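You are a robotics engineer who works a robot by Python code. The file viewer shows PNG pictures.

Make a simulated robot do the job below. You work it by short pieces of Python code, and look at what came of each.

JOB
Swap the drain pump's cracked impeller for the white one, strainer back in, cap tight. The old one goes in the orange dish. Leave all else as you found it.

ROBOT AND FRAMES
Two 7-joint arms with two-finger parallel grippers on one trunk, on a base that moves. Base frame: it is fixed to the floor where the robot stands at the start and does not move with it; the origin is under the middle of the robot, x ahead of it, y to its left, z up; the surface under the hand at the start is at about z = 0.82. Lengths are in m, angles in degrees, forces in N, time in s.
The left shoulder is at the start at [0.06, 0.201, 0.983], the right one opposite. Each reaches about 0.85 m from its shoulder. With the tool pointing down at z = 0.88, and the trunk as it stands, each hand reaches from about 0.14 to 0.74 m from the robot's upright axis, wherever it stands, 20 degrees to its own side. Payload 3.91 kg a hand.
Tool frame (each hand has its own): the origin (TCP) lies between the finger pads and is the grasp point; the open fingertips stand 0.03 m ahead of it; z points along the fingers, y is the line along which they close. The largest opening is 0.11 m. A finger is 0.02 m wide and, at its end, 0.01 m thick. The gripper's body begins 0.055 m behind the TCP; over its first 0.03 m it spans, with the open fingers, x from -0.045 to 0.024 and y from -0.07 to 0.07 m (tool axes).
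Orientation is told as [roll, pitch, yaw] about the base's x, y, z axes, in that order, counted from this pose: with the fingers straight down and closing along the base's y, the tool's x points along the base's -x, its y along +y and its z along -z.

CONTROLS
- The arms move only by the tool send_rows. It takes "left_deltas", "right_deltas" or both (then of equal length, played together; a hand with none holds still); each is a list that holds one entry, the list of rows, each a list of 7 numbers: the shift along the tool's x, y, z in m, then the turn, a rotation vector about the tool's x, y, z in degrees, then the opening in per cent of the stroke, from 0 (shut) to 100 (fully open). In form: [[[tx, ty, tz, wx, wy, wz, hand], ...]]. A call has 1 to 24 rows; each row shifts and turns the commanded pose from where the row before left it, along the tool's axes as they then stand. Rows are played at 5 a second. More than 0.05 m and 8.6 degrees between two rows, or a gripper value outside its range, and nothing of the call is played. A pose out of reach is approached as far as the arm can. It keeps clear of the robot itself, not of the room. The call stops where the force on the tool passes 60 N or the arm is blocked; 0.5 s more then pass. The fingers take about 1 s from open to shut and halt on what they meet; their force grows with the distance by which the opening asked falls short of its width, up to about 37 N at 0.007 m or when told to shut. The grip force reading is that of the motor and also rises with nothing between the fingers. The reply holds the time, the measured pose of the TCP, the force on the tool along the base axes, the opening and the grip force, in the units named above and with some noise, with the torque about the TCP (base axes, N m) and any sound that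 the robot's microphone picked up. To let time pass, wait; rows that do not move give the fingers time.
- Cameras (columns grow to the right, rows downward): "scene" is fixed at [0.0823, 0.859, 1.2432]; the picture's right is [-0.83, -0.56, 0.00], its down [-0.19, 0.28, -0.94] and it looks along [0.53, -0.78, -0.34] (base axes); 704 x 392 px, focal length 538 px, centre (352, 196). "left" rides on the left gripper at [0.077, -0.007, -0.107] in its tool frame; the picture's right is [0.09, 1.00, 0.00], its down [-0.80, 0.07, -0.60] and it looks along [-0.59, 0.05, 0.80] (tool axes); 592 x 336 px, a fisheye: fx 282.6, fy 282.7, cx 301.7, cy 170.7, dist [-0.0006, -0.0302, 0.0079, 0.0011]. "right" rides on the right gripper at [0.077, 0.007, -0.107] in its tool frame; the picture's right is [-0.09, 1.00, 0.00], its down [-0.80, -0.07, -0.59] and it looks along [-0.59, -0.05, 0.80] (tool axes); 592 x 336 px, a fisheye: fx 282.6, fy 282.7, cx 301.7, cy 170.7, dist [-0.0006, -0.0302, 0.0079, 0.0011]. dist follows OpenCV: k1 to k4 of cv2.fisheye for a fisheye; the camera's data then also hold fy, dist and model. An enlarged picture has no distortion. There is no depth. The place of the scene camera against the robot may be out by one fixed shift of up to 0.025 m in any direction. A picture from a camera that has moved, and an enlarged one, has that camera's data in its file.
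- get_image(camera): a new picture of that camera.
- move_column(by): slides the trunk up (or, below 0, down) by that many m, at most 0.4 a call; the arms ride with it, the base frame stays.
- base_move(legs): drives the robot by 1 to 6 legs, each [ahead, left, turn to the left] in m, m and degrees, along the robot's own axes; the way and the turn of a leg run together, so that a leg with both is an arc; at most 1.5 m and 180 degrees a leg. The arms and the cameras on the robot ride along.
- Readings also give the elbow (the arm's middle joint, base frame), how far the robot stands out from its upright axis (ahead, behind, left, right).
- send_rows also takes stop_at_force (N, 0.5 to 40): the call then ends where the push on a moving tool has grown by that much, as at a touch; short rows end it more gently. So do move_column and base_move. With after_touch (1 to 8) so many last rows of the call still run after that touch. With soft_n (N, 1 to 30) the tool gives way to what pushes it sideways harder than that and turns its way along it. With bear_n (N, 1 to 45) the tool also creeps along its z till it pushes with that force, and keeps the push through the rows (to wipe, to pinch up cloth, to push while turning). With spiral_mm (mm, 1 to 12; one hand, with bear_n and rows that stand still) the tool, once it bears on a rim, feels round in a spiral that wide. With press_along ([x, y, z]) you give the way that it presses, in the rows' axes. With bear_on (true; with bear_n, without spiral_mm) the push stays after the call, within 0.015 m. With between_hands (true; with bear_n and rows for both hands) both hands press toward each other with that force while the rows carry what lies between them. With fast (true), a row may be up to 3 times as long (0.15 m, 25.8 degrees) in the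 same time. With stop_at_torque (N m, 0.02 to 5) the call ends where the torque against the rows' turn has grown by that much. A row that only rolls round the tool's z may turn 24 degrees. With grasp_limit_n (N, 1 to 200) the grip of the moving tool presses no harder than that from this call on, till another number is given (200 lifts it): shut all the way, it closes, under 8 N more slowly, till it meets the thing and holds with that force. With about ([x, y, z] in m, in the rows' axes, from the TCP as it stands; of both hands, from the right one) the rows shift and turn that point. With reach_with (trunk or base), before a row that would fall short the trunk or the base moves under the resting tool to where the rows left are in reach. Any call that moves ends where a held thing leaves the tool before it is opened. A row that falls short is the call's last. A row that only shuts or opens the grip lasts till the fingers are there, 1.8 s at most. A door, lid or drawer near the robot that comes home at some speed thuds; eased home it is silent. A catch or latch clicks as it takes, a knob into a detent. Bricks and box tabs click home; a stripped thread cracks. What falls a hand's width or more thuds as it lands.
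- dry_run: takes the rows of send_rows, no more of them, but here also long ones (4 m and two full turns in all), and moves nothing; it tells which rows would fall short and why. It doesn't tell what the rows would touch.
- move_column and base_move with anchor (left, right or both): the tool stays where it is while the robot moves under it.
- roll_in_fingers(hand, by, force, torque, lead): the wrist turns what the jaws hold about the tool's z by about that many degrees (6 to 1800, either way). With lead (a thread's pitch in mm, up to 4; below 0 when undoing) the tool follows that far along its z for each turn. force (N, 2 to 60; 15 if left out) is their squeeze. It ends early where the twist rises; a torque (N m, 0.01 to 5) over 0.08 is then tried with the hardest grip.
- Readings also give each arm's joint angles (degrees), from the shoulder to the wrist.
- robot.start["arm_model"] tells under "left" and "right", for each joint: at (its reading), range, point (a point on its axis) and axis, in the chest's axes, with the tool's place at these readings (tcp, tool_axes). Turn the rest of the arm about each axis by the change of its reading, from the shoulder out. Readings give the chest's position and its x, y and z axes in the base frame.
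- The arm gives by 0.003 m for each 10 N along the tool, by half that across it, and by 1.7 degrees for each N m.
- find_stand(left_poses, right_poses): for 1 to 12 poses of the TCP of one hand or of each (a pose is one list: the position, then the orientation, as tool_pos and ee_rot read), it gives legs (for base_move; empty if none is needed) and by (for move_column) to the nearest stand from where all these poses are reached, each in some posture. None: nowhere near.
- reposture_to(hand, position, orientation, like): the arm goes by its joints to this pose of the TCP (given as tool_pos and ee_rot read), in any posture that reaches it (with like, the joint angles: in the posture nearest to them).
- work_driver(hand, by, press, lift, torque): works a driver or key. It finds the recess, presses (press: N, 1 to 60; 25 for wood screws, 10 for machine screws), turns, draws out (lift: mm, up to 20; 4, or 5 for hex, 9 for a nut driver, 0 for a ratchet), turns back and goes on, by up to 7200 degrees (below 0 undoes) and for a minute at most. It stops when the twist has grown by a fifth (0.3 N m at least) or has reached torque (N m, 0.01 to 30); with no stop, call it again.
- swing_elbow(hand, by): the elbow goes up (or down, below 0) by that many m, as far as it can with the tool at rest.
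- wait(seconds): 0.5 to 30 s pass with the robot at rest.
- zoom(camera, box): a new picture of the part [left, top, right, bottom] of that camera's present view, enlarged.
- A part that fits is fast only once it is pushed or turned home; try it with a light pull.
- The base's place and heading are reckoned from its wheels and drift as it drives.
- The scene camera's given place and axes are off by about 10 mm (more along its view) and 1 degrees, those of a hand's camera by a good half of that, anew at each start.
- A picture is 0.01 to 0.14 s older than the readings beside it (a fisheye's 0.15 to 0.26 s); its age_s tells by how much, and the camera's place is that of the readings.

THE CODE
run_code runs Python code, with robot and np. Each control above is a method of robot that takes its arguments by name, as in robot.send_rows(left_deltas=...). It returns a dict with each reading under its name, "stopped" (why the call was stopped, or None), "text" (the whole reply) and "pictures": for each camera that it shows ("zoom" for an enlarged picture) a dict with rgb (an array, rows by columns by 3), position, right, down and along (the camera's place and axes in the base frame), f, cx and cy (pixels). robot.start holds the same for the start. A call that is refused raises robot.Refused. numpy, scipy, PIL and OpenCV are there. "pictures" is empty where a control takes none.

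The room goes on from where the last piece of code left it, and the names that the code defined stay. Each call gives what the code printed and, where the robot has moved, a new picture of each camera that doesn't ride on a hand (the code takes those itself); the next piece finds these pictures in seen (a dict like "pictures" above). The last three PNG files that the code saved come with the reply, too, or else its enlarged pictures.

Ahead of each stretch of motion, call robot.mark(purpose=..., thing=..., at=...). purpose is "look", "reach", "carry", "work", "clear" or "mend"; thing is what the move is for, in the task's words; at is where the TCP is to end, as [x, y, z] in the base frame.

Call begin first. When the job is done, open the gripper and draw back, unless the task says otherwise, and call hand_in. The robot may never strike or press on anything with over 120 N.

Request:
begin()

```text
The code runs in /workdir/runs/start0.
clock: 0.0
left_tool_pos: [0.3032, 0.4585, 1.0447]
left_ee_rot: [-0.1, 0.1, 0.1]
left_contact_force: [0.3, -0.5, 0.3]
left_wrist_torque: [0.02, 0.01, 0.01]
left_opening: 0.1101
left_gripper_force: 0.0
left_joint angles: [28.6, -4.8, -2.6, 94.4, -17.5, 80.1, -29.8]
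left_elbow: [0.0326, 0.3058, 1.308]
right_tool_pos: [0.4426, 0.0443, 1.095]
right_ee_rot: [-0.2, 0.0, 0.0]
right_contact_force: [0.2, 0.3, 0.2]
right_wrist_torque: [0.01, 0.03, 0.05]
right_opening: 0.1097
right_gripper_force: 0.0
right_joint angles: [-52.2, 38.0, -20.0, 63.4, -4.2, 92.0, 35.3]
right_elbow: [0.1874, -0.1373, 1.2886]
trunk travel left (down, up): [-0.427, 0.163]
robot x, y, heading: [-0.0016, -0.0002, 0.1]
stands out: [0.496, 0.287, 0.528, 0.297]
chest position: [0.0006, 0.001, 0.9826]
chest axes: [[1.0, 0.0, -0.0013], [0.0, 1.0, -0.0011], [0.0013, 0.0011, 1.0]]
at 0 s; pictures: scene
```

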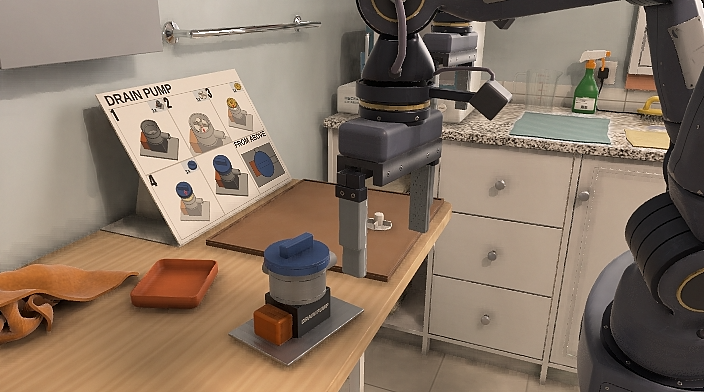

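```python
from PIL import Image
import cv2
def save(p,name,s=1):
    im=Image.fromarray(p['rgb'])
    if s!=1: im=im.resize((int(im.width*s),int(im.height*s)),Image.LANCZOS)
    im.save(name)
print(robot.start.keys())
r=robot.zoom(camera='scene',box=[90,60,300,250]); zc=r['pictures']['zoom']; print({k:v for k,v in zc.items() if k!='rgb'}, zc['rgb'].shape); save(zc,'card.png',1.5)
L0=robot.get_image(camera='left')['pictures']['left']; save(L0,'l.png',2)
R0=robot.get_image(camera='right')['pictures']['right']; save(R0,'r.png',2)
print({k:v for k,v in L0.items() if k!='rgb'})
print({k:v for k,v in R0.items() if k!='rgb'})
print(robot.start['arm_model'])
```

```text
dict_keys(['stopped', 'text', 'clock', 'left_tool_pos', 'left_ee_rot', 'left_contact_force', 'left_wrist_torque', 'left_opening', 'left_gripper_force', 'left_joint angles', 'left_elbow', 'right_tool_pos', 'right_ee_rot', 'right_contact_force', 'right_wrist_torque', 'right_opening', 'right_gripper_force', 'right_joint angles', 'right_elbow', 'trunk travel left (down, up)', 'robot x, y, heading', 'stands out', 'chest position', 'chest axes', 'pictures', 'arm_model'])
{'position': array([0.0823, 0.859 , 1.2432]), 'right': array([-0.8251, -0.565 ,  0.    ]), 'down': array([-0.19  ,  0.2775, -0.9417]), 'along': array([ 0.5321, -0.777 , -0.3363]), 'f': 1111.0, 'cx': 675.9, 'cy': 280.6, 'age_s': 0.062} (392, 704, 3)
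{'position': array([0.2267, 0.4515, 1.151 ]), 'right': array([-9.000e-02,  9.959e-01, -1.000e-04]), 'down': array([0.8019, 0.0725, 0.593 ]), 'along': array([ 0.5906,  0.0533, -0.8052]), 'f': 282.6, 'cx': 301.7, 'cy': 170.7, 'fy': 282.7, 'dist': array([-0.0006, -0.0302,  0.0079,  0.0011]), 'model': 'fisheye', 'age_s': 0.223}
{'position': array([0.3659, 0.0503, 1.2012]), 'right': array([ 8.830e-02,  9.961e-01, -5.000e-04]), 'down': array([ 0.8017, -0.0708,  0.5935]), 'along': array([ 0.5911, -0.0528, -0.8048]), 'f': 282.6, 'cx': 301.7, 'cy': 170.7, 'fy': 282.7, 'dist': array([-0.0006, -0.0302,  0.0079,  0.0011]), 'model': 'fisheye', 'age_s': 0.191}
{'left': {'at': [28.64, -4.84, -2.64, 94.42, -17.53, 80.13, -29.83], 'range': [[-129.0, 129.0], [-84.0, 118.0], [-147.0, 147.0], [2.0, 152.0], [-164.0, 164.0], [-115.0, 115.0], [-172.0, 172.0]], 'point': [[0.0589, 0.1453, -0.1507], [0.0587, 0.2003, 0.0005], [0.0511, 0.231, 0.0969], [0.0333, 0.3026, 0.3217], [0.1187, 0.3515, 0.3048], [0.3, 0.4556, 0.2688], [0.3001, 0.4556, 0.1988]], 'axis': [[-0.0012, 0.3418, 0.9398], [-0.4789, 0.8248, -0.3006], [0.0753, -0.3026, -0.9501], [-0.5187, 0.8019, -0.2965], [-0.8549, -0.4903, 0.1695], [-0.4974, 0.8675, 0.0004], [-0.0015, -0.0013, 1.0]], 'slides': [False, False, False, False, False, False, False], 'tcp': [0.3003, 0.4558, 0.0638], 'tool_axes': [[-1.0, 0.0, -0.0015], [0.0, 1.0, 0.0013], [0.0015, 0.0013, -1.0]]}, 'right': {'at': [-52.24, 38.02, -19.99, 63.43, -4.18, 91.97, 35.29], 'range': [[-129.0, 129.0], [-84.0, 118.0], [-147.0, 147.0], [2.0, 152.0], [-164.0, 164.0], [-115.0, 115.0], [-172.0, 172.0]], 'point': [[0.0589, -0.1472, -0.1511], [0.0587, -0.2025, 0.0001], [0.0969, -0.1836, 0.0921], [0.1858, -0.1396, 0.3069], [0.2673, -0.0819, 0.3105], [0.4404, 0.0405, 0.3182], [0.4405, 0.0406,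 0.2482]], 'axis': [[0.0012, 0.344, -0.939], [-0.7909, 0.575, 0.2096], [0.376, 0.1863, 0.9077], [-0.5781, 0.8127, 0.0727], [0.8159, 0.5771, 0.0364], [-0.5775, 0.8164, -0.0001], [0.0018, 0.0012, -1.0]], 'slides': [False, False, False, False, False, False, False], 'tcp': [0.4408, 0.0407, 0.1132], 'tool_axes': [[-1.0, 0.0004, -0.0018], [0.0004, 1.0, 0.0012], [0.0018, 0.0012, -1.0]]}}
at 0 s; pictures: card.png, l.png, r.png
```

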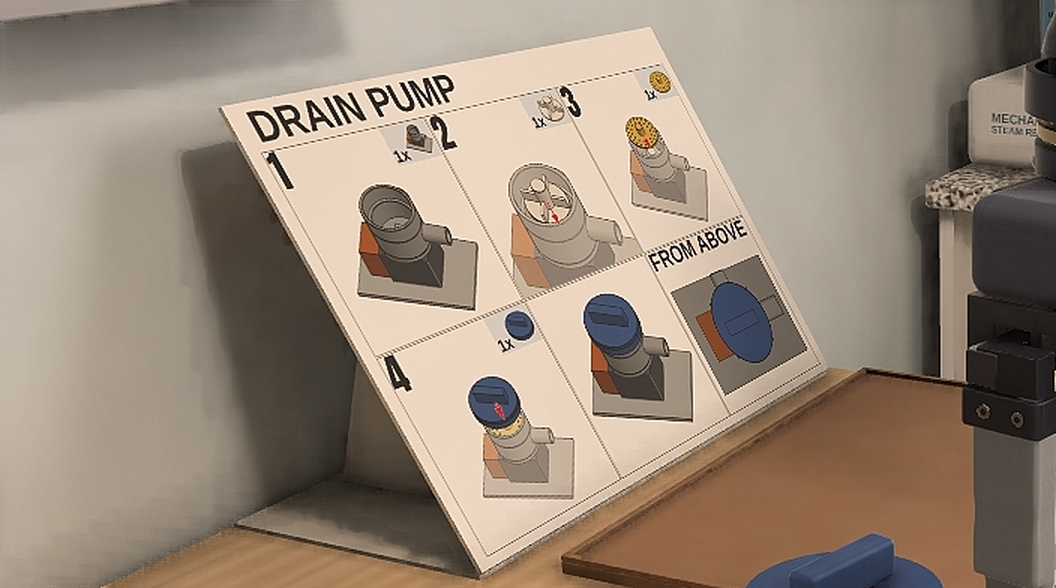

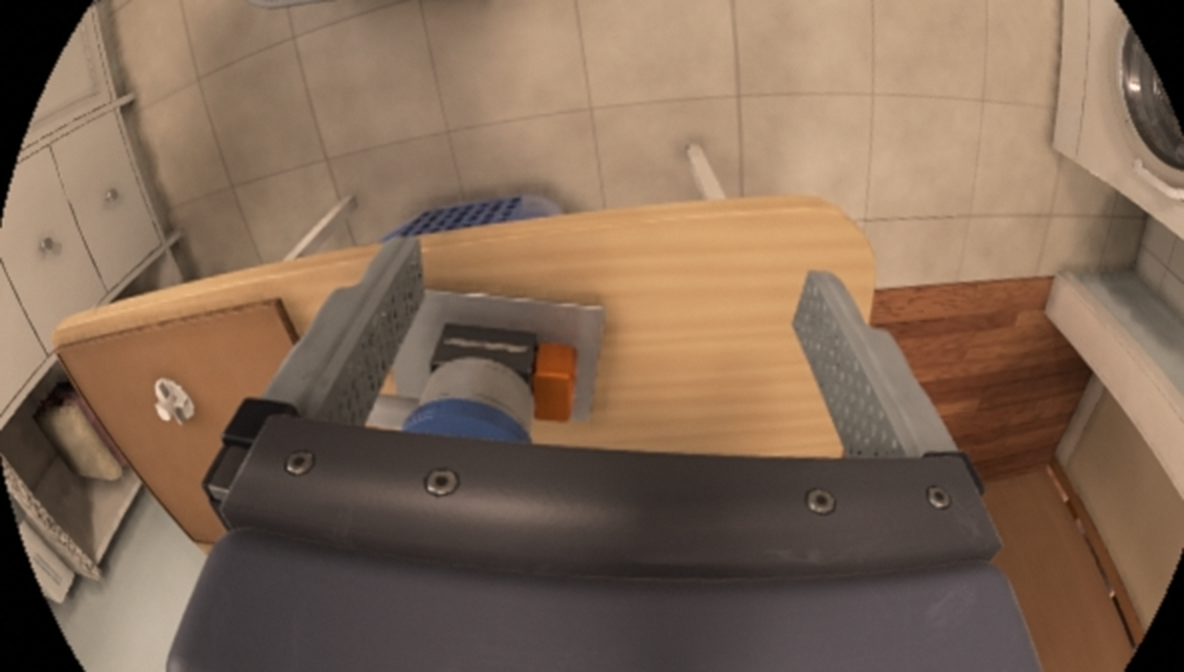

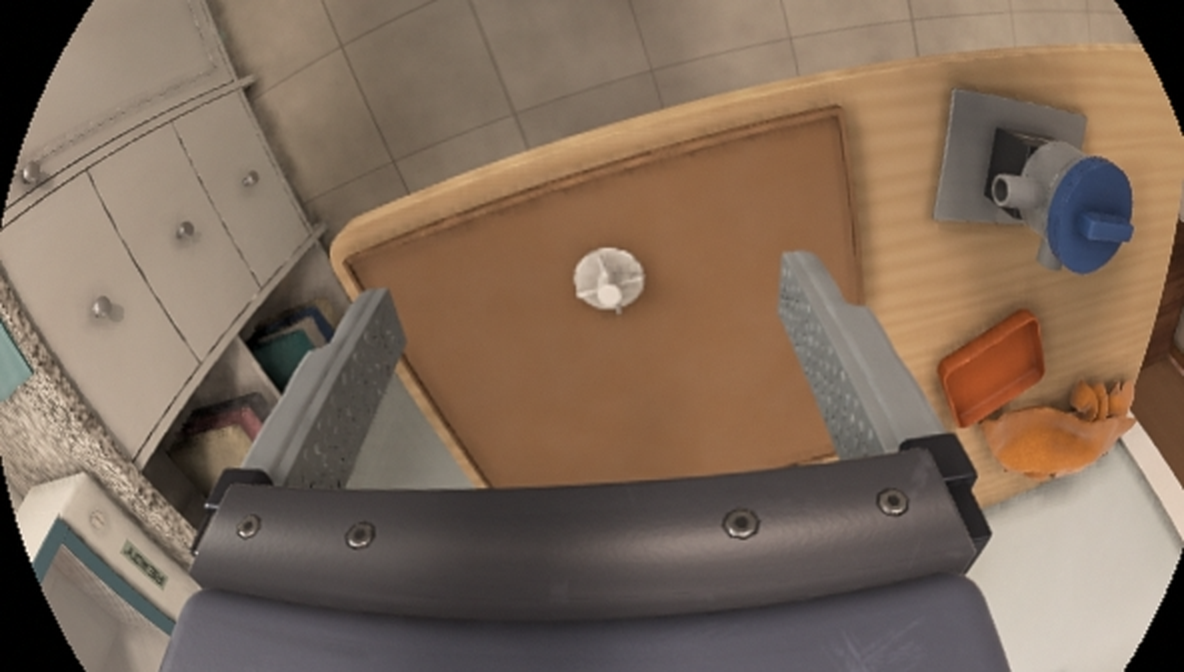

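```python
def zoom(cam,box,name=None,s=1.5):
    p=robot.zoom(camera=cam,box=[int(b) for b in box])['pictures']['zoom']
    if name: save(p,name,s)
    return p
z1=zoom('scene',[120,85,235,165],'a.png')
z2=zoom('scene',[180,70,295,145],'b.png')
z3=zoom('scene',[160,135,290,230],'c.png')
```

```text
at 0 s; pictures: a.png, b.png, c.png
```

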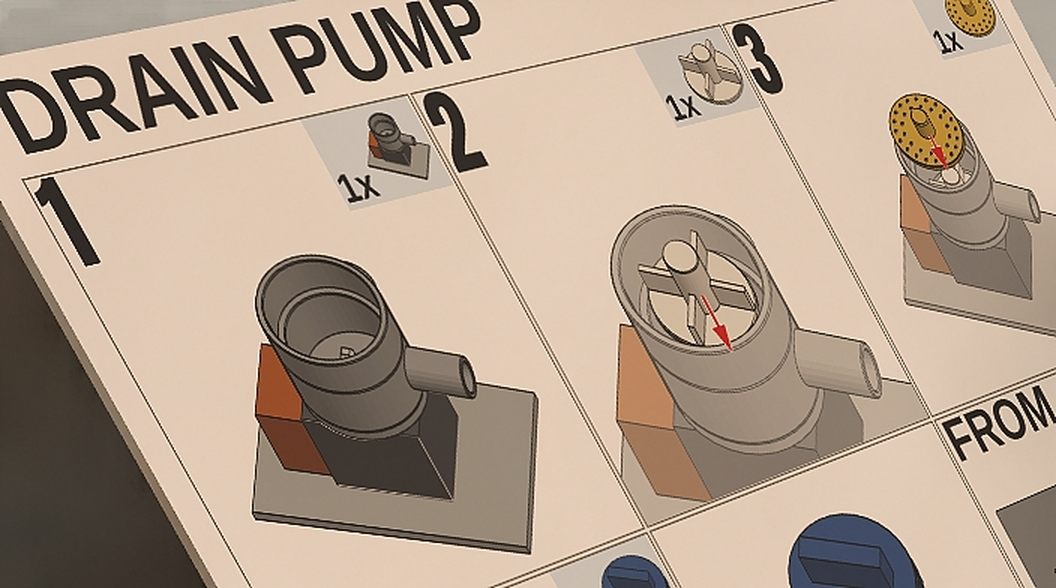

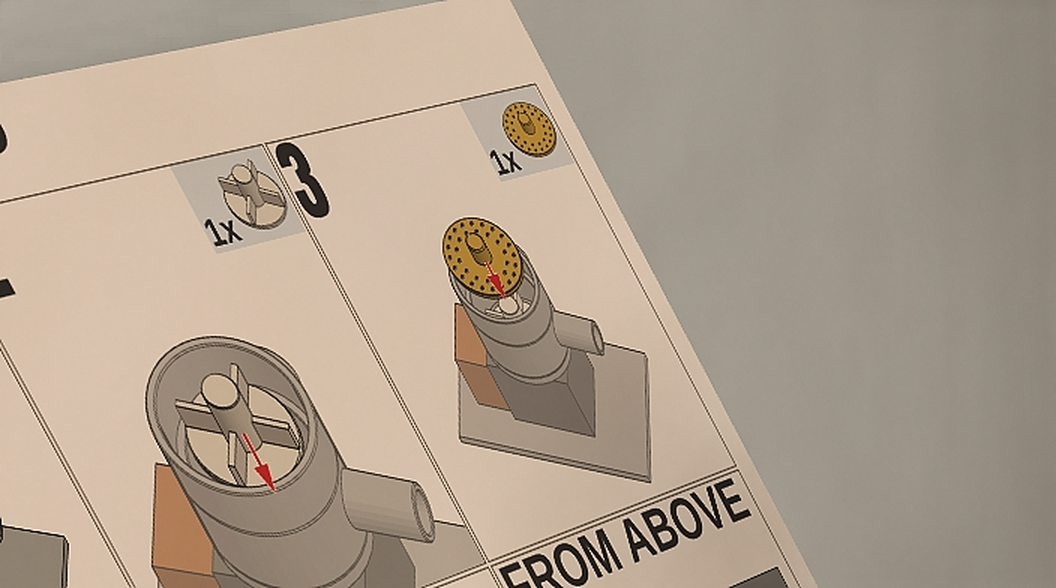

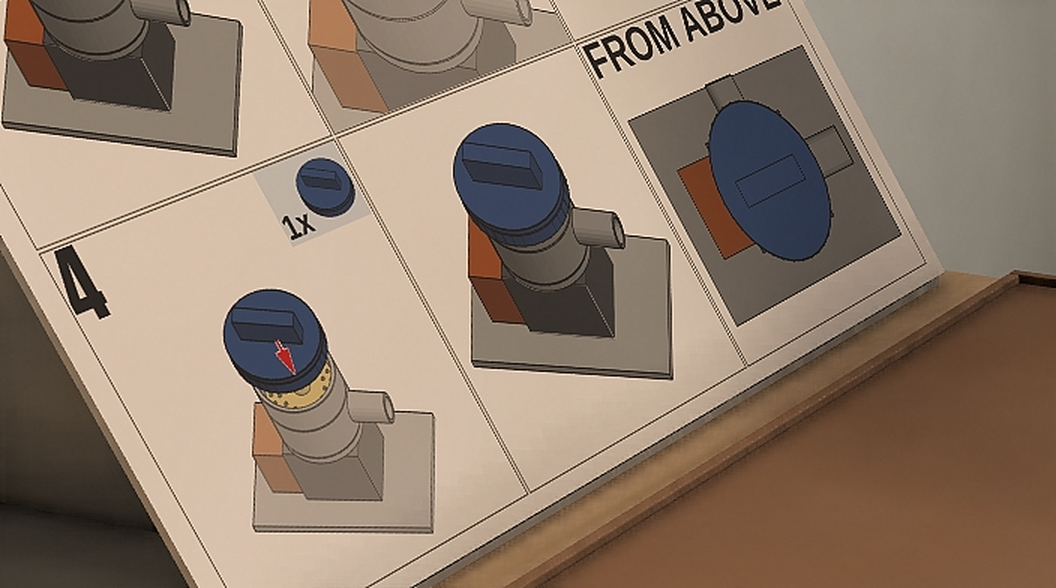

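```python
zp=zoom('scene',[220,220,380,375],'a.png')
zi=zoom('scene',[345,195,415,245],'b.png')
zri=zoom('right',[270,115,340,165],'c.png')
for z in (zp,zi,zri): print({k:v for k,v in z.items() if k!='rgb'}, z['rgb'].shape)
```

```text
{'position': array([0.0823, 0.859 , 1.2432]), 'right': array([-0.8251, -0.565 ,  0.    ]), 'down': array([-0.19  ,  0.2775, -0.9417]), 'along': array([ 0.5321, -0.777 , -0.3363]), 'f': 1361.9, 'cx': 483.5, 'cy': -60.7, 'age_s': 0.062} (392, 704, 3)
{'position': array([0.0823, 0.859 , 1.2432]), 'right': array([-0.8251, -0.565 ,  0.    ]), 'down': array([-0.19  ,  0.2775, -0.9417]), 'along': array([ 0.5321, -0.777 , -0.3363]), 'f': 4221.9, 'cx': 132.5, 'cy': 7.8, 'age_s': 0.062} (392, 704, 3)
{'position': array([0.3659, 0.0503, 1.2012]), 'right': array([ 8.830e-02,  9.961e-01, -5.000e-04]), 'down': array([ 0.8017, -0.0708,  0.5935]), 'along': array([ 0.5911, -0.0528, -0.8048]), 'f': 2208.4, 'cx': 269.6, 'cy': 540.0, 'age_s': 0.191} (592, 592, 3)
at 0 s; pictures: a.png, b.png, c.png
```

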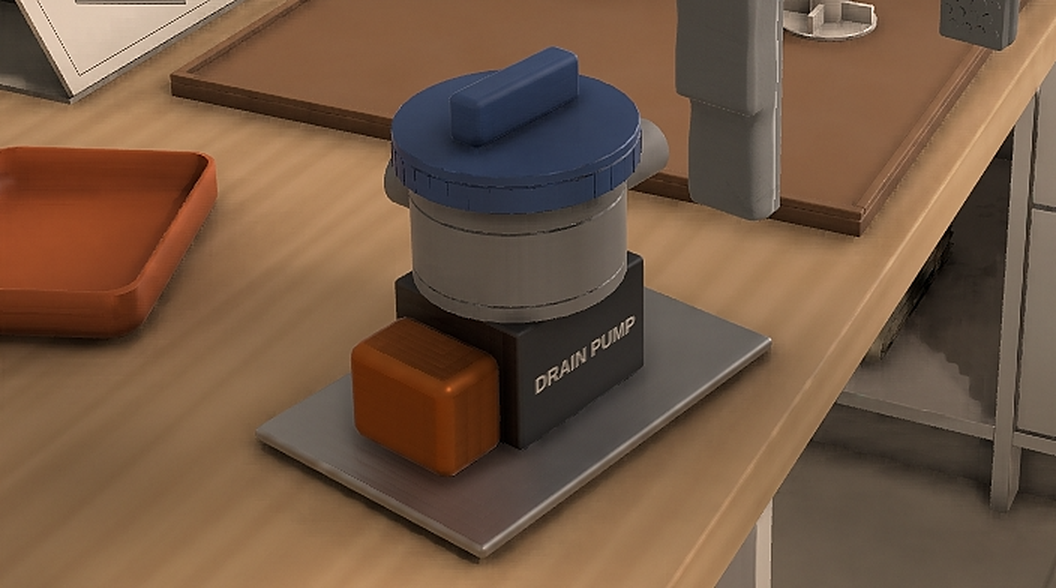

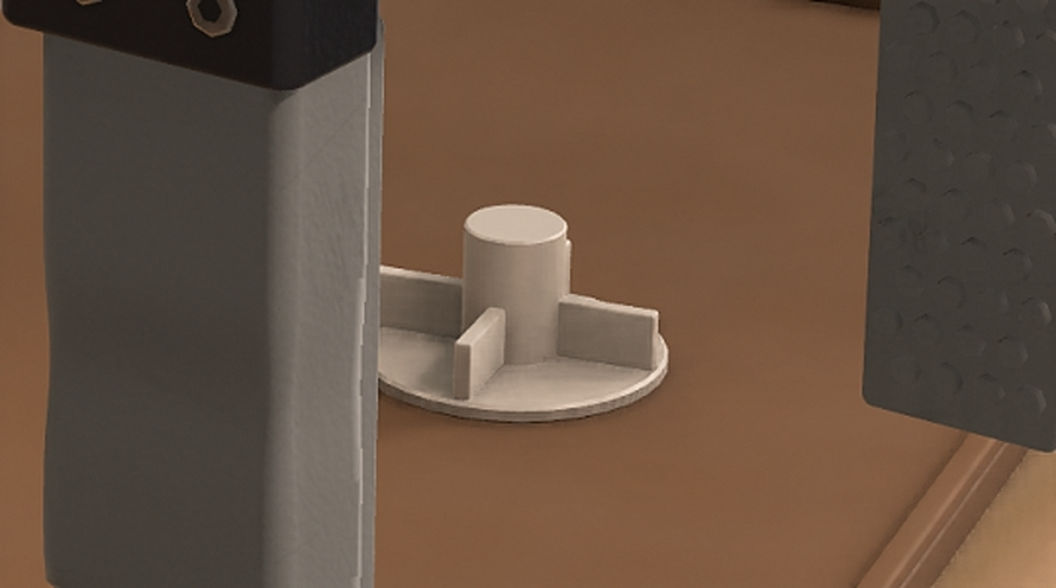

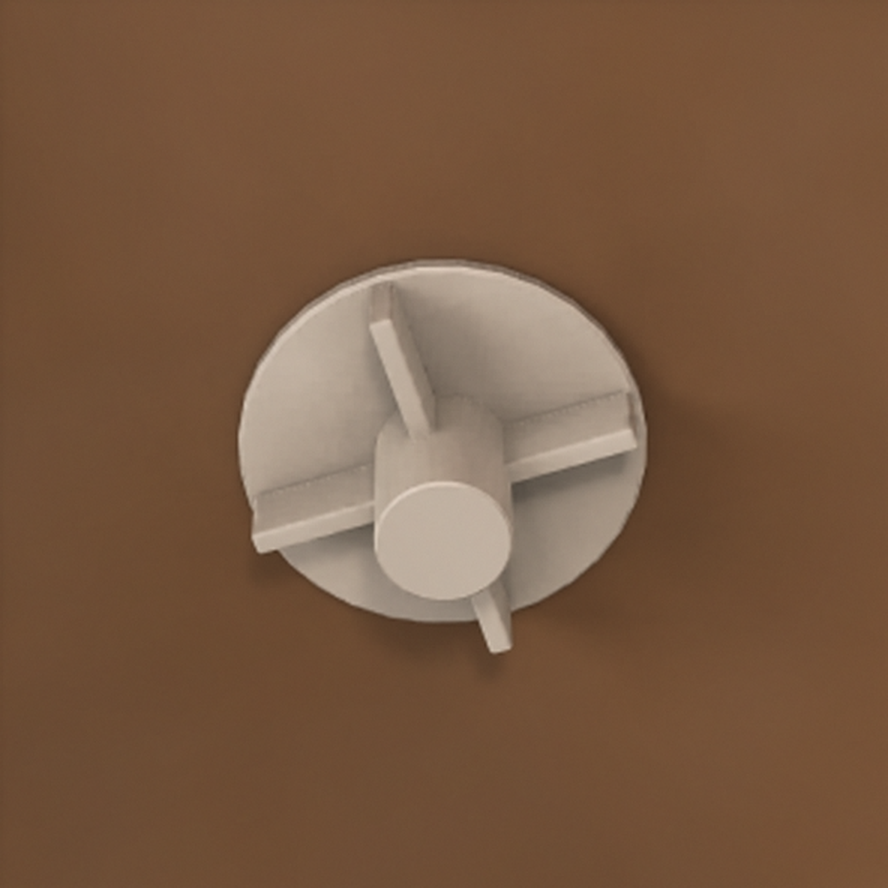

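```python
z=zoom('scene',[135,115,180,145],'a.png')
zrp=zoom('right',[455,30,580,150],'b.png')
zlp=zoom('left',[180,130,315,230],'c.png')
for z in (zrp,zlp): print({k:v for k,v in z.items() if k!='rgb'}, z['rgb'].shape)
```

```text
{'position': array([0.3659, 0.0503, 1.2012]), 'right': array([ 8.830e-02,  9.961e-01, -5.000e-04]), 'down': array([ 0.8017, -0.0708,  0.5935]), 'along': array([ 0.5911, -0.0528, -0.8048]), 'f': 287.0, 'cx': -23.6, 'cy': 615.3, 'age_s': 0.191} (592, 592, 3)
{'position': array([0.2267, 0.4515, 1.151 ]), 'right': array([-9.000e-02,  9.959e-01, -1.000e-04]), 'down': array([0.8019, 0.0725, 0.593 ]), 'along': array([ 0.5906,  0.0533, -0.8052]), 'f': 1147.9, 'cx': 536.8, 'cy': 254.2, 'age_s': 0.223} (592, 592, 3)
at 0 s; pictures: a.png, b.png, c.png
```

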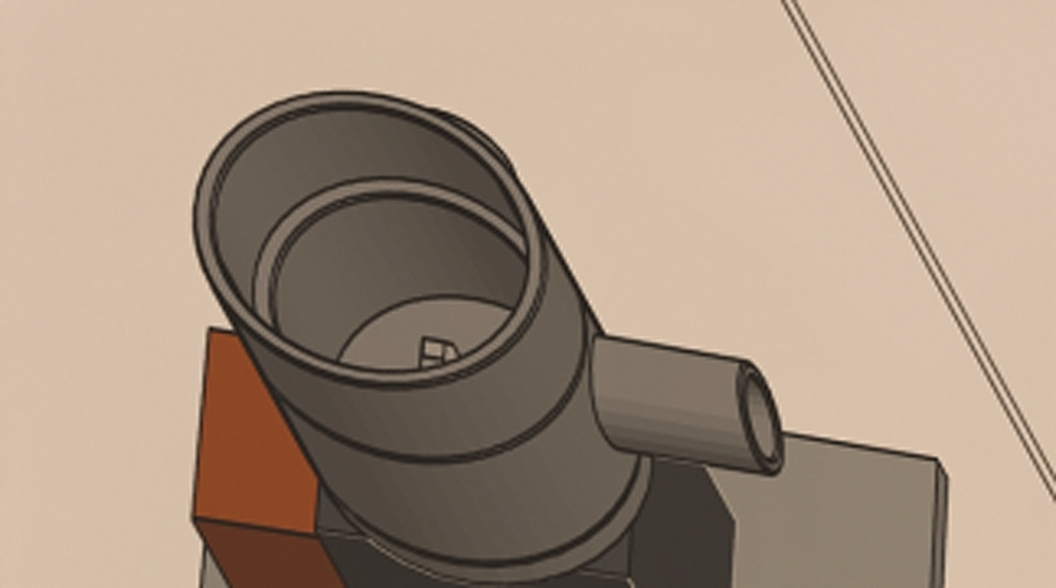

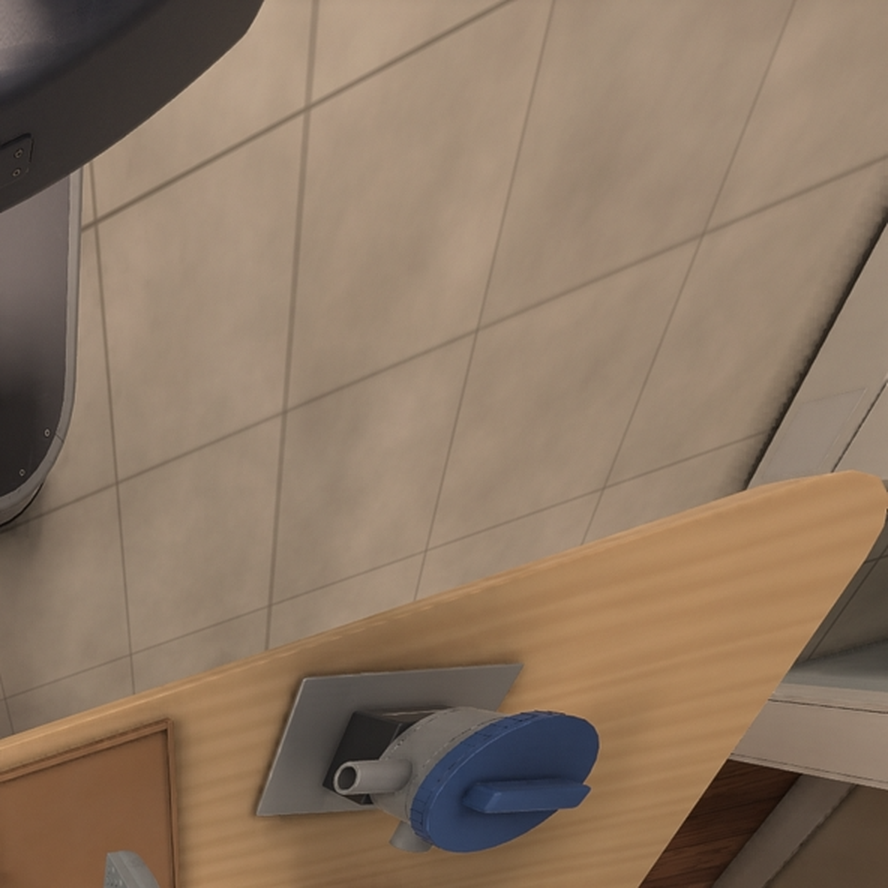

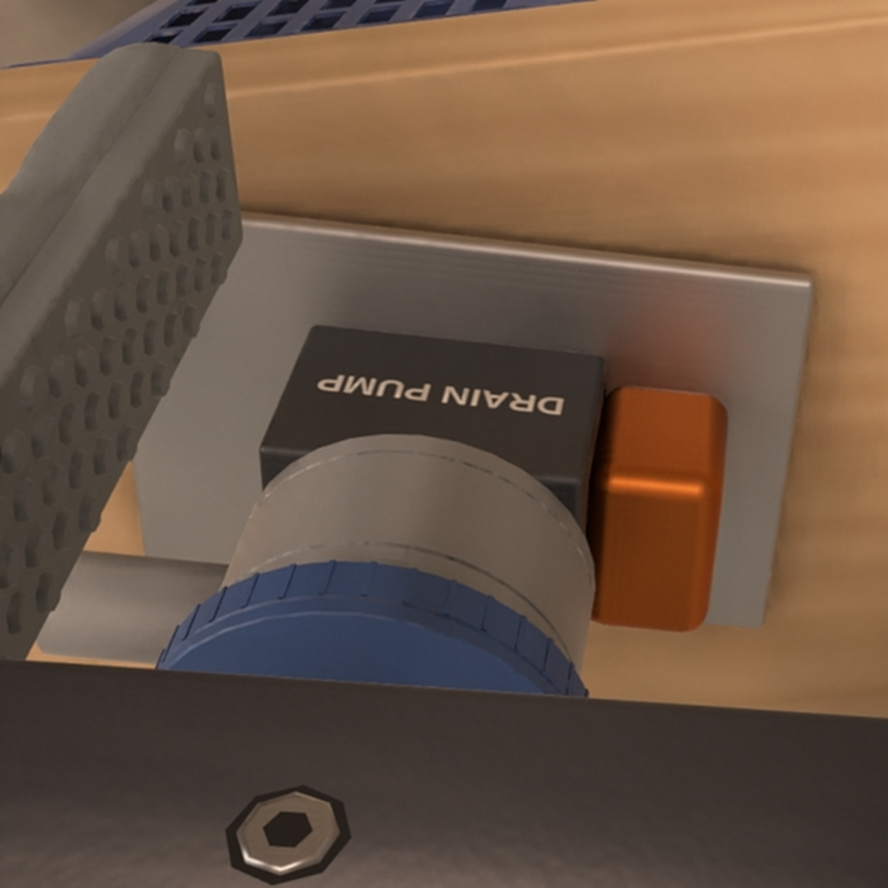

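```python
from scipy.spatial.transform import Rotation as Rot
from scipy.optimize import least_squares
np.set_printoptions(precision=4,suppress=True,linewidth=150)
def ray(p,u,v,s=1):
    u=(u+.5)/s-.5; v=(v+.5)/s-.5
    if p.get('model')=='fisheye':
        K=np.array([[p['f'],0,p['cx']],[0,p['fy'],p['cy']],[0,0,1]])
        x,y=cv2.fisheye.undistortPoints(np.array([[[u,v]]],float),K,np.array(p['dist'],float))[0,0]
    else:
        x=(u-p['cx'])/p['f']; y=(v-p['cy'])/p['f']
    d=x*p['right']+y*p['down']+p['along']
    return np.array(p['position']),d/np.linalg.norm(d)
def proj(p,X,s=1):
    X=np.atleast_2d(X)-p['position']
    c=np.stack([X@p['right'],X@p['down'],X@p['along']],1)
    if p.get('model')=='fisheye':
        r=np.hypot(c[:,0],c[:,1]); th=np.arctan2(r,c[:,2]); k=p['dist']
        td=th*(1+k[0]*th**2+k[1]*th**4+k[2]*th**6+k[3]*th**8)
        uv=np.stack([p['f']*td*c[:,0]/r+p['cx'],p['fy']*td*c[:,1]/r+p['cy']],1)
    else:
        uv=np.stack([p['f']*c[:,0]/c[:,2]+p['cx'],p['f']*c[:,1]/c[:,2]+p['cy']],1)
    return (uv+.5)*s-.5
def onz(p,u,v,z,s=1):
    o,d=ray(p,u,v,s); return o+d*(z-o[2])/d[2]
def tri(rs):
    A=np.zeros((3,3));b=np.zeros(3)
    for o,d in rs:
        M=np.eye(3)-np.outer(d,d);A+=M;b+=M@o
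    X=np.linalg.solve(A,b)
    return X,[round(float(np.linalg.norm((np.eye(3)-np.outer(d,d))@(X-o))),4) for o,d in rs]
print('plate near-left corner',tri([ray(zp,483,547,1.5),ray(zrp,522,665,1.5),ray(zlp,811,281,1.5)]))
print('  hands only',tri([ray(zrp,522,665,1.5),ray(zlp,811,281,1.5)]))
print('plate near-right',tri([ray(zp,771,338,1.5),ray(zrp,303,679,1.5)]))
print('plate far-left',tri([ray(zp,256,431,1.5),ray(zlp,764,626,1.5)]))
print('motor near right bottom',tri([ray(zp,643,368,1.5),ray(zlp,313,325,1.5),ray(zrp,354,712,1.5)]))
print('motor near right top',tri([ray(zp,643,257,1.5),ray(zlp,261,449,1.5)]))
print('bar top centre',tri([ray(zp,514,73,1.5),ray(zrp,535,797,1.5)]))
print('imp top',tri([ray(zi,515,223,1.5),ray(zri,443,540,1.5)]))
for z in (0.82,0.825):
  print(z,onz(zp,483,547,z,1.5),onz(zrp,522,665,z,1.5),onz(zlp,811,281,z,1.5))
print('imp left cam',tri([ray(L0,165,406,2),ray(zri,443,540,1.5)]))
```

```text
plate near-left corner (array([0.439 , 0.4647, 0.834 ]), [0.0106, 0.0069, 0.0091])
  hands only (array([0.4405, 0.4718, 0.8191]), [0.0009, 0.0009])
plate near-right (array([0.4376, 0.3007, 0.8347]), [0.006, 0.006])
plate far-left (array([0.5319, 0.4692, 0.8491]), [0.0068, 0.0068])
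motor near right bottom (array([0.4613, 0.3535, 0.8329]), [0.0098, 0.0088, 0.0054])
motor near right top (array([0.4481, 0.3664, 0.8942]), [0.0061, 0.0061])
bar top centre (array([0.491 , 0.3795, 0.9562]), [0.0066, 0.0066])
imp top (array([0.5792, 0.0371, 0.8622]), [0.0036, 0.0036])
0.82 [0.4655 0.4405 0.82  ] [0.4396 0.47   0.82  ] [0.4409 0.4721 0.82  ]
0.825 [0.461  0.4455 0.825 ] [0.4386 0.4645 0.825 ] [0.4377 0.4718 0.825 ]
imp left cam (array([0.5886, 0.0335, 0.8316]), [0.0049, 0.0049])
at 0 s; pictures: none, as the robot has not moved
```

```python
R_DOWN=np.array([[-1,0,0],[0,1,0],[0,0,-1.]])
def Rtool(rpy): return Rot.from_euler('xyz',rpy,degrees=True).as_matrix()@R_DOWN
def rpy_of(R): return Rot.from_matrix(R@R_DOWN.T).as_euler('xyz',degrees=True)
st=robot.start
def pose(r,h): return np.array(r[h+'_tool_pos'],float),Rtool(r[h+'_ee_rot'])
for h,P in (('left',L0),('right',R0)):
    p,R=pose(st,h)
    print(h,R.T@(P['position']-p),R.T@P['right'],R.T@P['down'],R.T@P['along'])
    pts=np.array([[sx*.01,sy*.055,.03] for sy in(-1,1) for sx in (1,-1)])
    print(proj(P,p+pts@R.T,2))
r=robot.zoom(camera='left',box=[170,105,230,175]); print(r.keys()); print(r['text'])
fl1=r['pictures']['zoom']
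fl2=zoom('left',[380,120,440,190])
fr1=zoom('right',[160,130,220,200]);fr2=zoom('right',[370,110,430,180])
Image.fromarray(np.hstack([fl1['rgb'],fl2['rgb']])).save('a.png')
Image.fromarray(np.hstack([fr1['rgb'],fr2['rgb']])).save('b.png')
zf=zoom('scene',[320,150,460,290],'c.png')
for h,Ps in (('left',(fl1,fl2)),('right',(fr1,fr2))):
    p,R=pose(st,h)
    print(proj(Ps[0],p+pts[:2]@R.T),proj(Ps[1],p+pts[2:]@R.T)+[592,0])
```

```text
left [ 0.0767 -0.0071 -0.1062] [ 0.0883  0.9961 -0.0015] [-0.801   0.0701 -0.5945] [-0.5921  0.0537  0.8041]
[[407.4387 229.1887]
 [413.4818 290.994 ]
 [800.6386 260.0403]
 [783.2208 318.1096]]
right [ 0.0767  0.0056 -0.1062] [-0.0883  0.9961 -0.003 ] [-0.8017 -0.0729 -0.5932] [-0.5911 -0.05    0.805 ]
[[409.5466 260.7401]
 [426.8783 318.9505]
 [802.8163 229.2801]
 [796.6705 290.9704]]
dict_keys(['stopped', 'text', '7.67 times; it has an f, cx and cy of its own', 'pictures'])
7.67 times; it has an f, cx and cy of its own
[[337.7197  98.943 ]
 [373.1826 352.4428]] [[785.9808  99.9961]
 [705.3699 335.6042]]
[[436.4855  17.7121]
 [516.3505 253.5355]] [[889.214   52.999 ]
 [852.7796 308.5528]]
at 0 s; pictures: a.png, b.png, c.png
```

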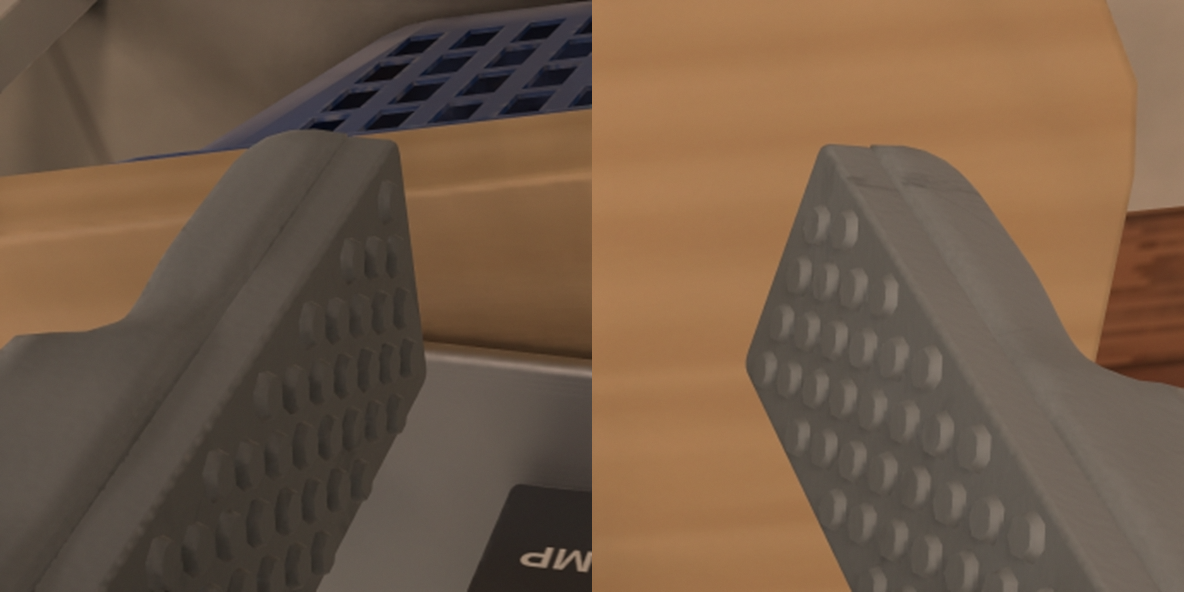

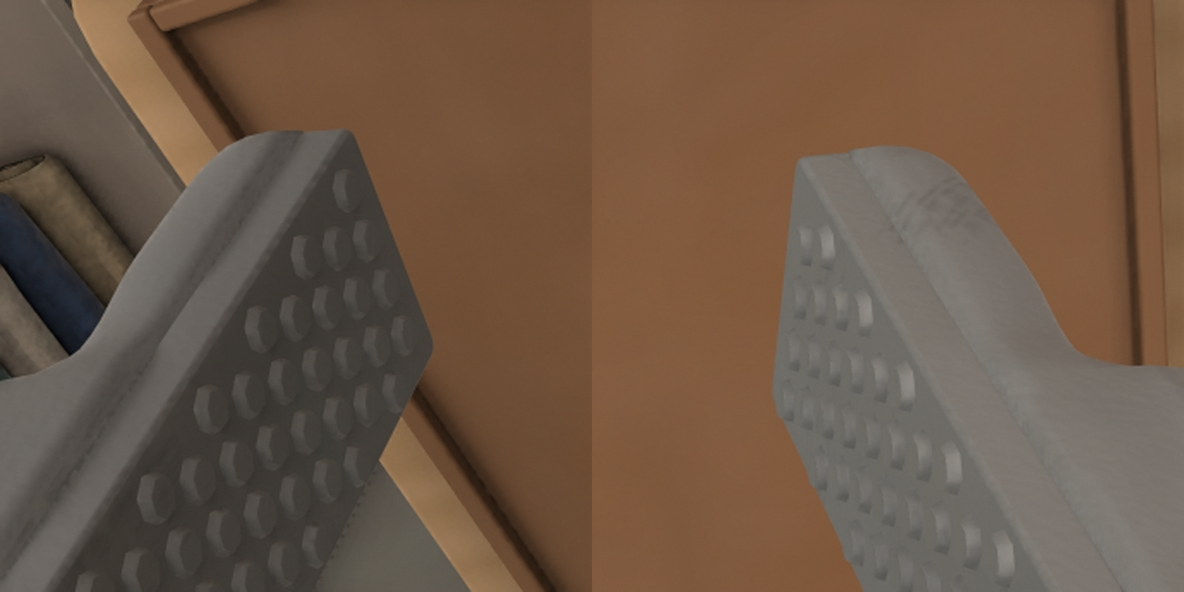

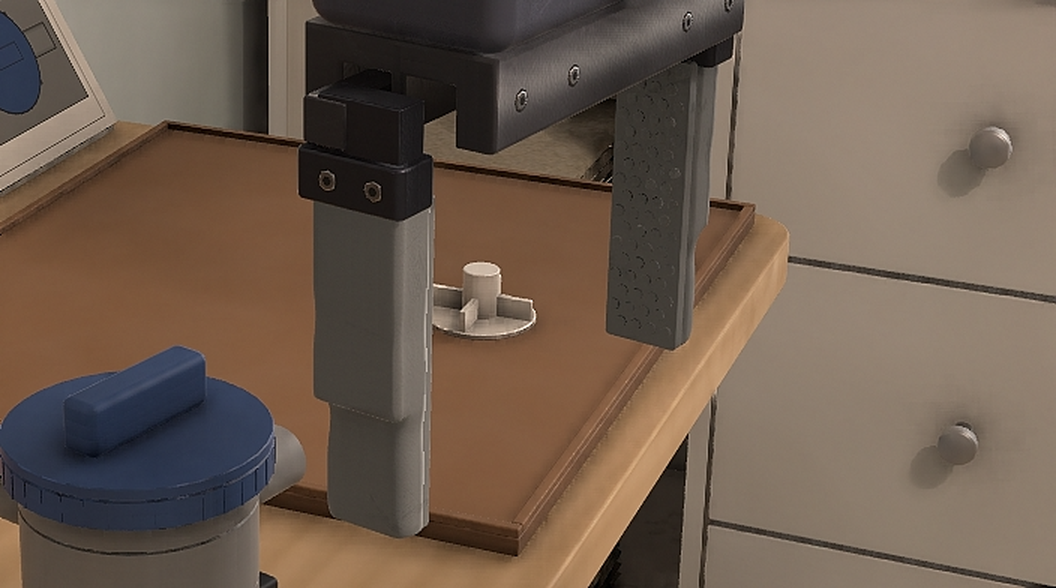

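```python
zt1=zoom('left',[120,135,160,170]); zt2=zoom('left',[65,180,110,220]); zt3=zoom('left',[15,155,55,195])
zt4=zoom('right',[400,40,440,75]); zt5=zoom('right',[155,110,195,150]); zt6=zoom('right',[460,145,530,220])
Image.fromarray(np.hstack([zt1['rgb'],zt2['rgb']])).save('a.png')
Image.fromarray(np.hstack([zt4['rgb'],zt5['rgb']])).save('b.png')
Image.fromarray(np.hstack([zt3['rgb'],zt6['rgb']])).save('c.png')
print([z['f'] for z in (zt1,zt2,zt3,zt4,zt5,zt6)])
```

```text
[2208.4, 1733.0, 1212.6, 2208.4, 2208.4, 1305.2]
at 0 s; pictures: a.png, b.png, c.png
```

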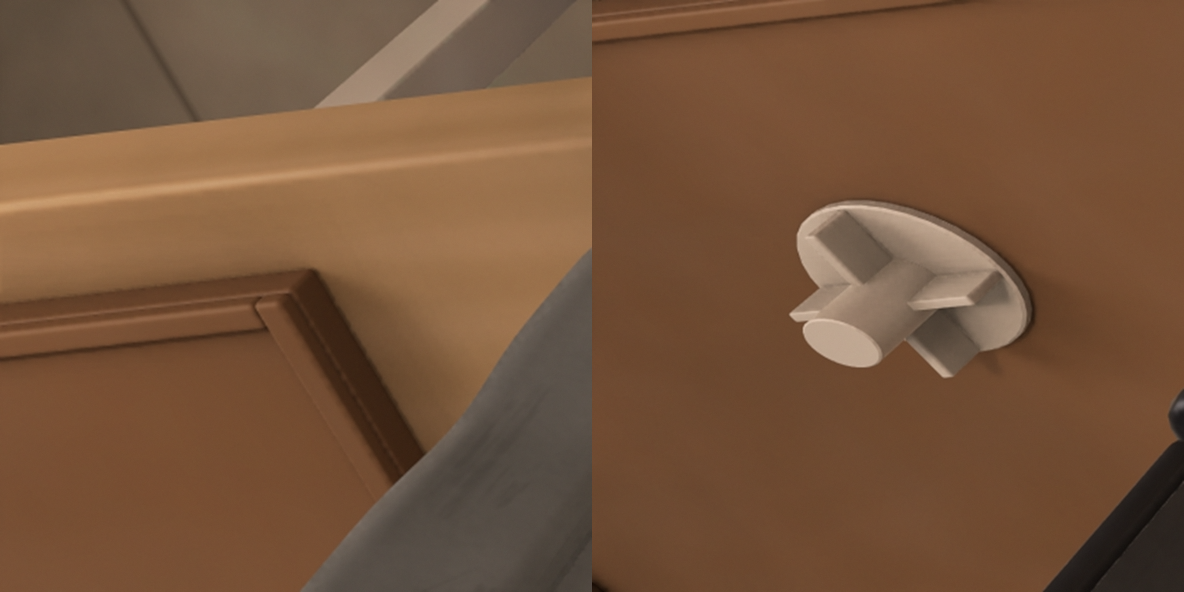

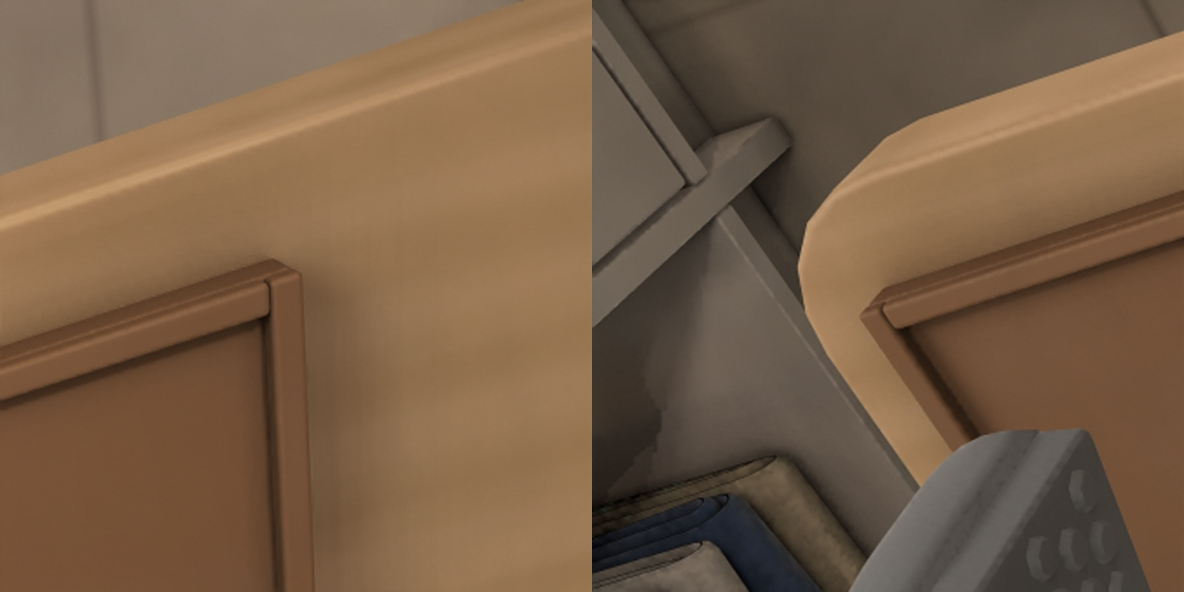

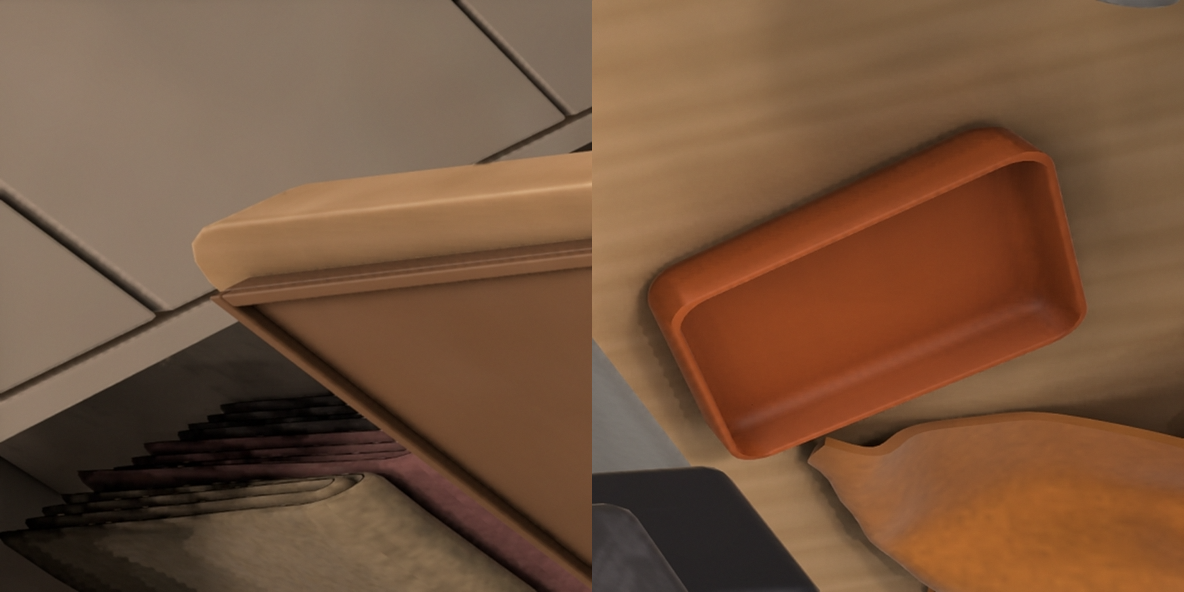

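```python
S0=st['pictures']['scene']
CAL={'scene':np.zeros(6),'left':np.zeros(6),'right':np.zeros(6)}
def cor(p,cam,c=None):
    c=CAL[cam] if c is None else c
    M=np.stack([p['right'],p['down'],p['along']],1)
    q=dict(p); q['position']=p['position']+M@c[:3]
    M2=M@Rot.from_rotvec(c[3:]).as_matrix()
    q['right'],q['down'],q['along']=M2.T
    return q
# observations: name -> list of (cam, pic, u, v, scale)
OBS={
'plNL':[('scene',zp,483,547,1.5),('right',zrp,522,665,1.5),('left',zlp,811,281,1.5)],
'plNR':[('scene',zp,771,338,1.5),('right',zrp,303,679,1.5)],
'plFL':[('scene',zp,256,431,1.5),('left',zlp,764,626,1.5)],
'moB':[('scene',zp,643,368,1.5),('left',zlp,313,325,1.5),('right',zrp,354,712,1.5)],
'moT':[('scene',zp,643,257,1.5),('left',zlp,261,449,1.5)],
'bar':[('scene',zp,514,73,1.5),('right',zrp,535,789,1.5)],
'imp':[('scene',zi,515,223,1.5),('right',zri,443,540,1.5),('left',zt2,842-592,343,1)],
'trNL':[('scene',zp,861,212,1.5),('left',zt1,290,293,1),('right',zt4,301,274,1)],
'trNR':[('scene',zf,754,205,1.5),('left',zt3,212,298,1),('right',zt5,861-592,316,1)],
'k1':[('scene',zf,991,147,1.5),('right',R0,101,307,2)],
'k2':[('scene',zf,958,443,1.5),('right',R0,185,230,2),('left',L0,47,245,2)],
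'k3':[('scene',S0,485,319,1),('right',R0,251,178,2),('left',L0,111,195,2)],
}
pl,Rl=pose(st,'left'); pr,Rr=pose(st,'right')
def camtool(P,h):
    # tool pose implied by the picture's nominal camera data
    Mt=CT[h][1]; M=np.stack([P['right'],P['down'],P['along']],1)
    R=M@Mt.T; return P['position']-R@CT[h][0],R
def orth(M):
    u,_,v=np.linalg.svd(M); return u@v
CT={'left':(np.array([.077,-.007,-.107]),orth(np.array([[.0883,.9961,0],[-.8013,.0712,-.594],[-.5916,.0525,.8045]]).T)),
    'right':(np.array([.077,.007,-.107]),orth(np.array([[-.0883,.9961,0],[-.8013,-.0712,-.594],[-.5916,-.0525,.8045]]).T))}
pl,Rl=camtool(L0,'left');pr,Rr=camtool(R0,'right'); print(pl,pr,rpy_of(Rl),rpy_of(Rr))
FIX=[('left',fl1,397,142,1,'l',(1,-1)),('left',fl1,426,376,1,'l',(-1,-1)),('left',fl2,823-592,146,1,'l',(1,1)),('left',fl2,746-592,367,1,'l',(-1,1)),
('right',fr1,351,130,1,'r',(1,-1)),('right',fr1,433,352,1,'r',(-1,-1)),('right',fr2,799-592,158,1,'r',(1,1)),('right',fr2,772-592,398,1,'r',(-1,1)),
('scene',zf,606,333,1.5,'l',(-1,-1)),('scene',zf,675,350,1.5,'l',(1,-1)),('scene',zf,429,526,1.5,'l',(1,1))]
def BA(verbose=True):
    names=list(OBS); cams=['scene','left','right']
    X0=[tri([ray(cor(p,c),u,v,s) for c,p,u,v,s in OBS[n]])[0] for n in names]
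    x0=np.concatenate([CAL[c] for c in cams]+[[.0093,.055,.0295]]+X0)
    def res(x):
        C={c:x[6*i:6*i+6] for i,c in enumerate(cams)}; F=x[18:21]; X=x[21:].reshape(-1,3); o=[]
        def e(c,p,u,v,s,Y,sig):
            oo,d=ray(cor(p,c,C[c]),u,v,s); w=Y-oo; w/=np.linalg.norm(w); o.extend(np.cross(d,w)/sig)
        for n,Y in zip(names,X):
            for c,p,u,v,s in OBS[n]: e(c,p,u,v,s,Y,0.003 if n[0]=='k' else 0.0015)
        for c,p,u,v,s,h,(a,b) in FIX:
            Y=(pl+Rl@(F*[a,b,1])) if h=='l' else (pr+Rr@(F*[a,b,1])); e(c,p,u,v,s,Y,0.002)
        o.extend(C['scene']/[.015,.015,.02,.015,.015,.015])
        for c in cams[1:]: o.extend(C[c]/[.004,.004,.005,.008,.008,.008])
        o.extend((F-[.0095,.055,.0295])/[.001,.0005,.0007])
        return np.array(o)
    s=least_squares(res,x0,loss='soft_l1')
    for i,c in enumerate(cams): CAL[c]=s.x[6*i:6*i+6]
    P=dict(zip(names,s.x[21:].reshape(-1,3)))
    if verbose:
        print('cost',s.cost,'F',s.x[18:21])
        for c in cams: print(c,CAL[c][:3]*1000,np.degrees(CAL[c][3:]))
        for n in names: print(n,P[n],tri([ray(cor(p,c),u,v,s_) for c,p,u,v,s_ in OBS[n]])[1])
    return P
PT=BA()
```

```text
[0.3036 0.4586 1.0439] [0.4428 0.0433 1.0942] [-0.0096  0.0678  0.0927] [-0.0265  0.0362  0.0042]
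cost 14.860343537210428 F [0.0096 0.0551 0.0294]
scene [10.3767  6.0264 -7.6471] [-0.5883 -0.2968 -0.4849]
left [-2.3624 -1.9527 -1.6212] [ 0.0617 -0.2927 -0.0888]
right [ 3.8171 -5.7978  0.3304] [0.4506 0.4044 0.5392]
plNL [0.4319 0.4669 0.8307] [0.0002, 0.0004, 0.0006]
plNR [0.4274 0.3099 0.8276] [0.0005, 0.0005]
plFL [0.5375 0.4643 0.8309] [0.0005, 0.0005]
moB [0.4537 0.356  0.8305] [0.0007, 0.0003, 0.0005]
moT [0.4534 0.3558 0.8756] [0.0004, 0.0004]
bar [0.4785 0.3858 0.9485] [0.0026, 0.0026]
imp [0.5726 0.0436 0.8505] [0.0006, 0.0002, 0.0005]
trNL [0.4471 0.2162 0.8296] [0.0015, 0.0017, 0.0006]
trNR [ 0.5334 -0.1643  0.8274] [0.0004, 0.0006, 0.0004]
k1 [ 0.5866 -0.6852  0.7021] [0.0004, 0.0004]
k2 [ 0.5844 -0.675   0.4669] [0.0007, 0.0008, 0.0005]
k3 [ 0.5823 -0.6683  0.2338] [0.0009, 0.0009, 0.0018]
at 0 s; pictures: none, as the robot has not moved
```

```python
def circ(c,r,n=60):
    a=np.linspace(0,2*np.pi,n); return np.array(c)+np.stack([r*np.cos(a),r*np.sin(a),0*a],1)
def overlay(p,cam,curves,name,s=1.5):
    im=np.array(Image.fromarray(p['rgb']).resize((int(p['rgb'].shape[1]*s),int(p['rgb'].shape[0]*s)),Image.LANCZOS))
    cols=[(255,0,0),(0,255,0),(0,255,255),(255,255,0),(255,0,255)]
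    for i,c in enumerate(curves):
        uv=proj(cor(p,cam),c,s)
        for q in uv:
            if abs(q).max()<5000: cv2.circle(im,(int(round(q[0])),int(round(q[1]))),1,cols[i%5],-1)
    if name: Image.fromarray(im).save(name)
    return im
zc2=zoom('scene',[255,225,345,285],'a.png')
zd=zoom('scene',[115,245,235,320],'b.png')
overlay(zrp,'right',[circ([.483,.387,.935],.0416)],'c.png')
```

```text
at 0 s; pictures: a.png, b.png, c.png
```

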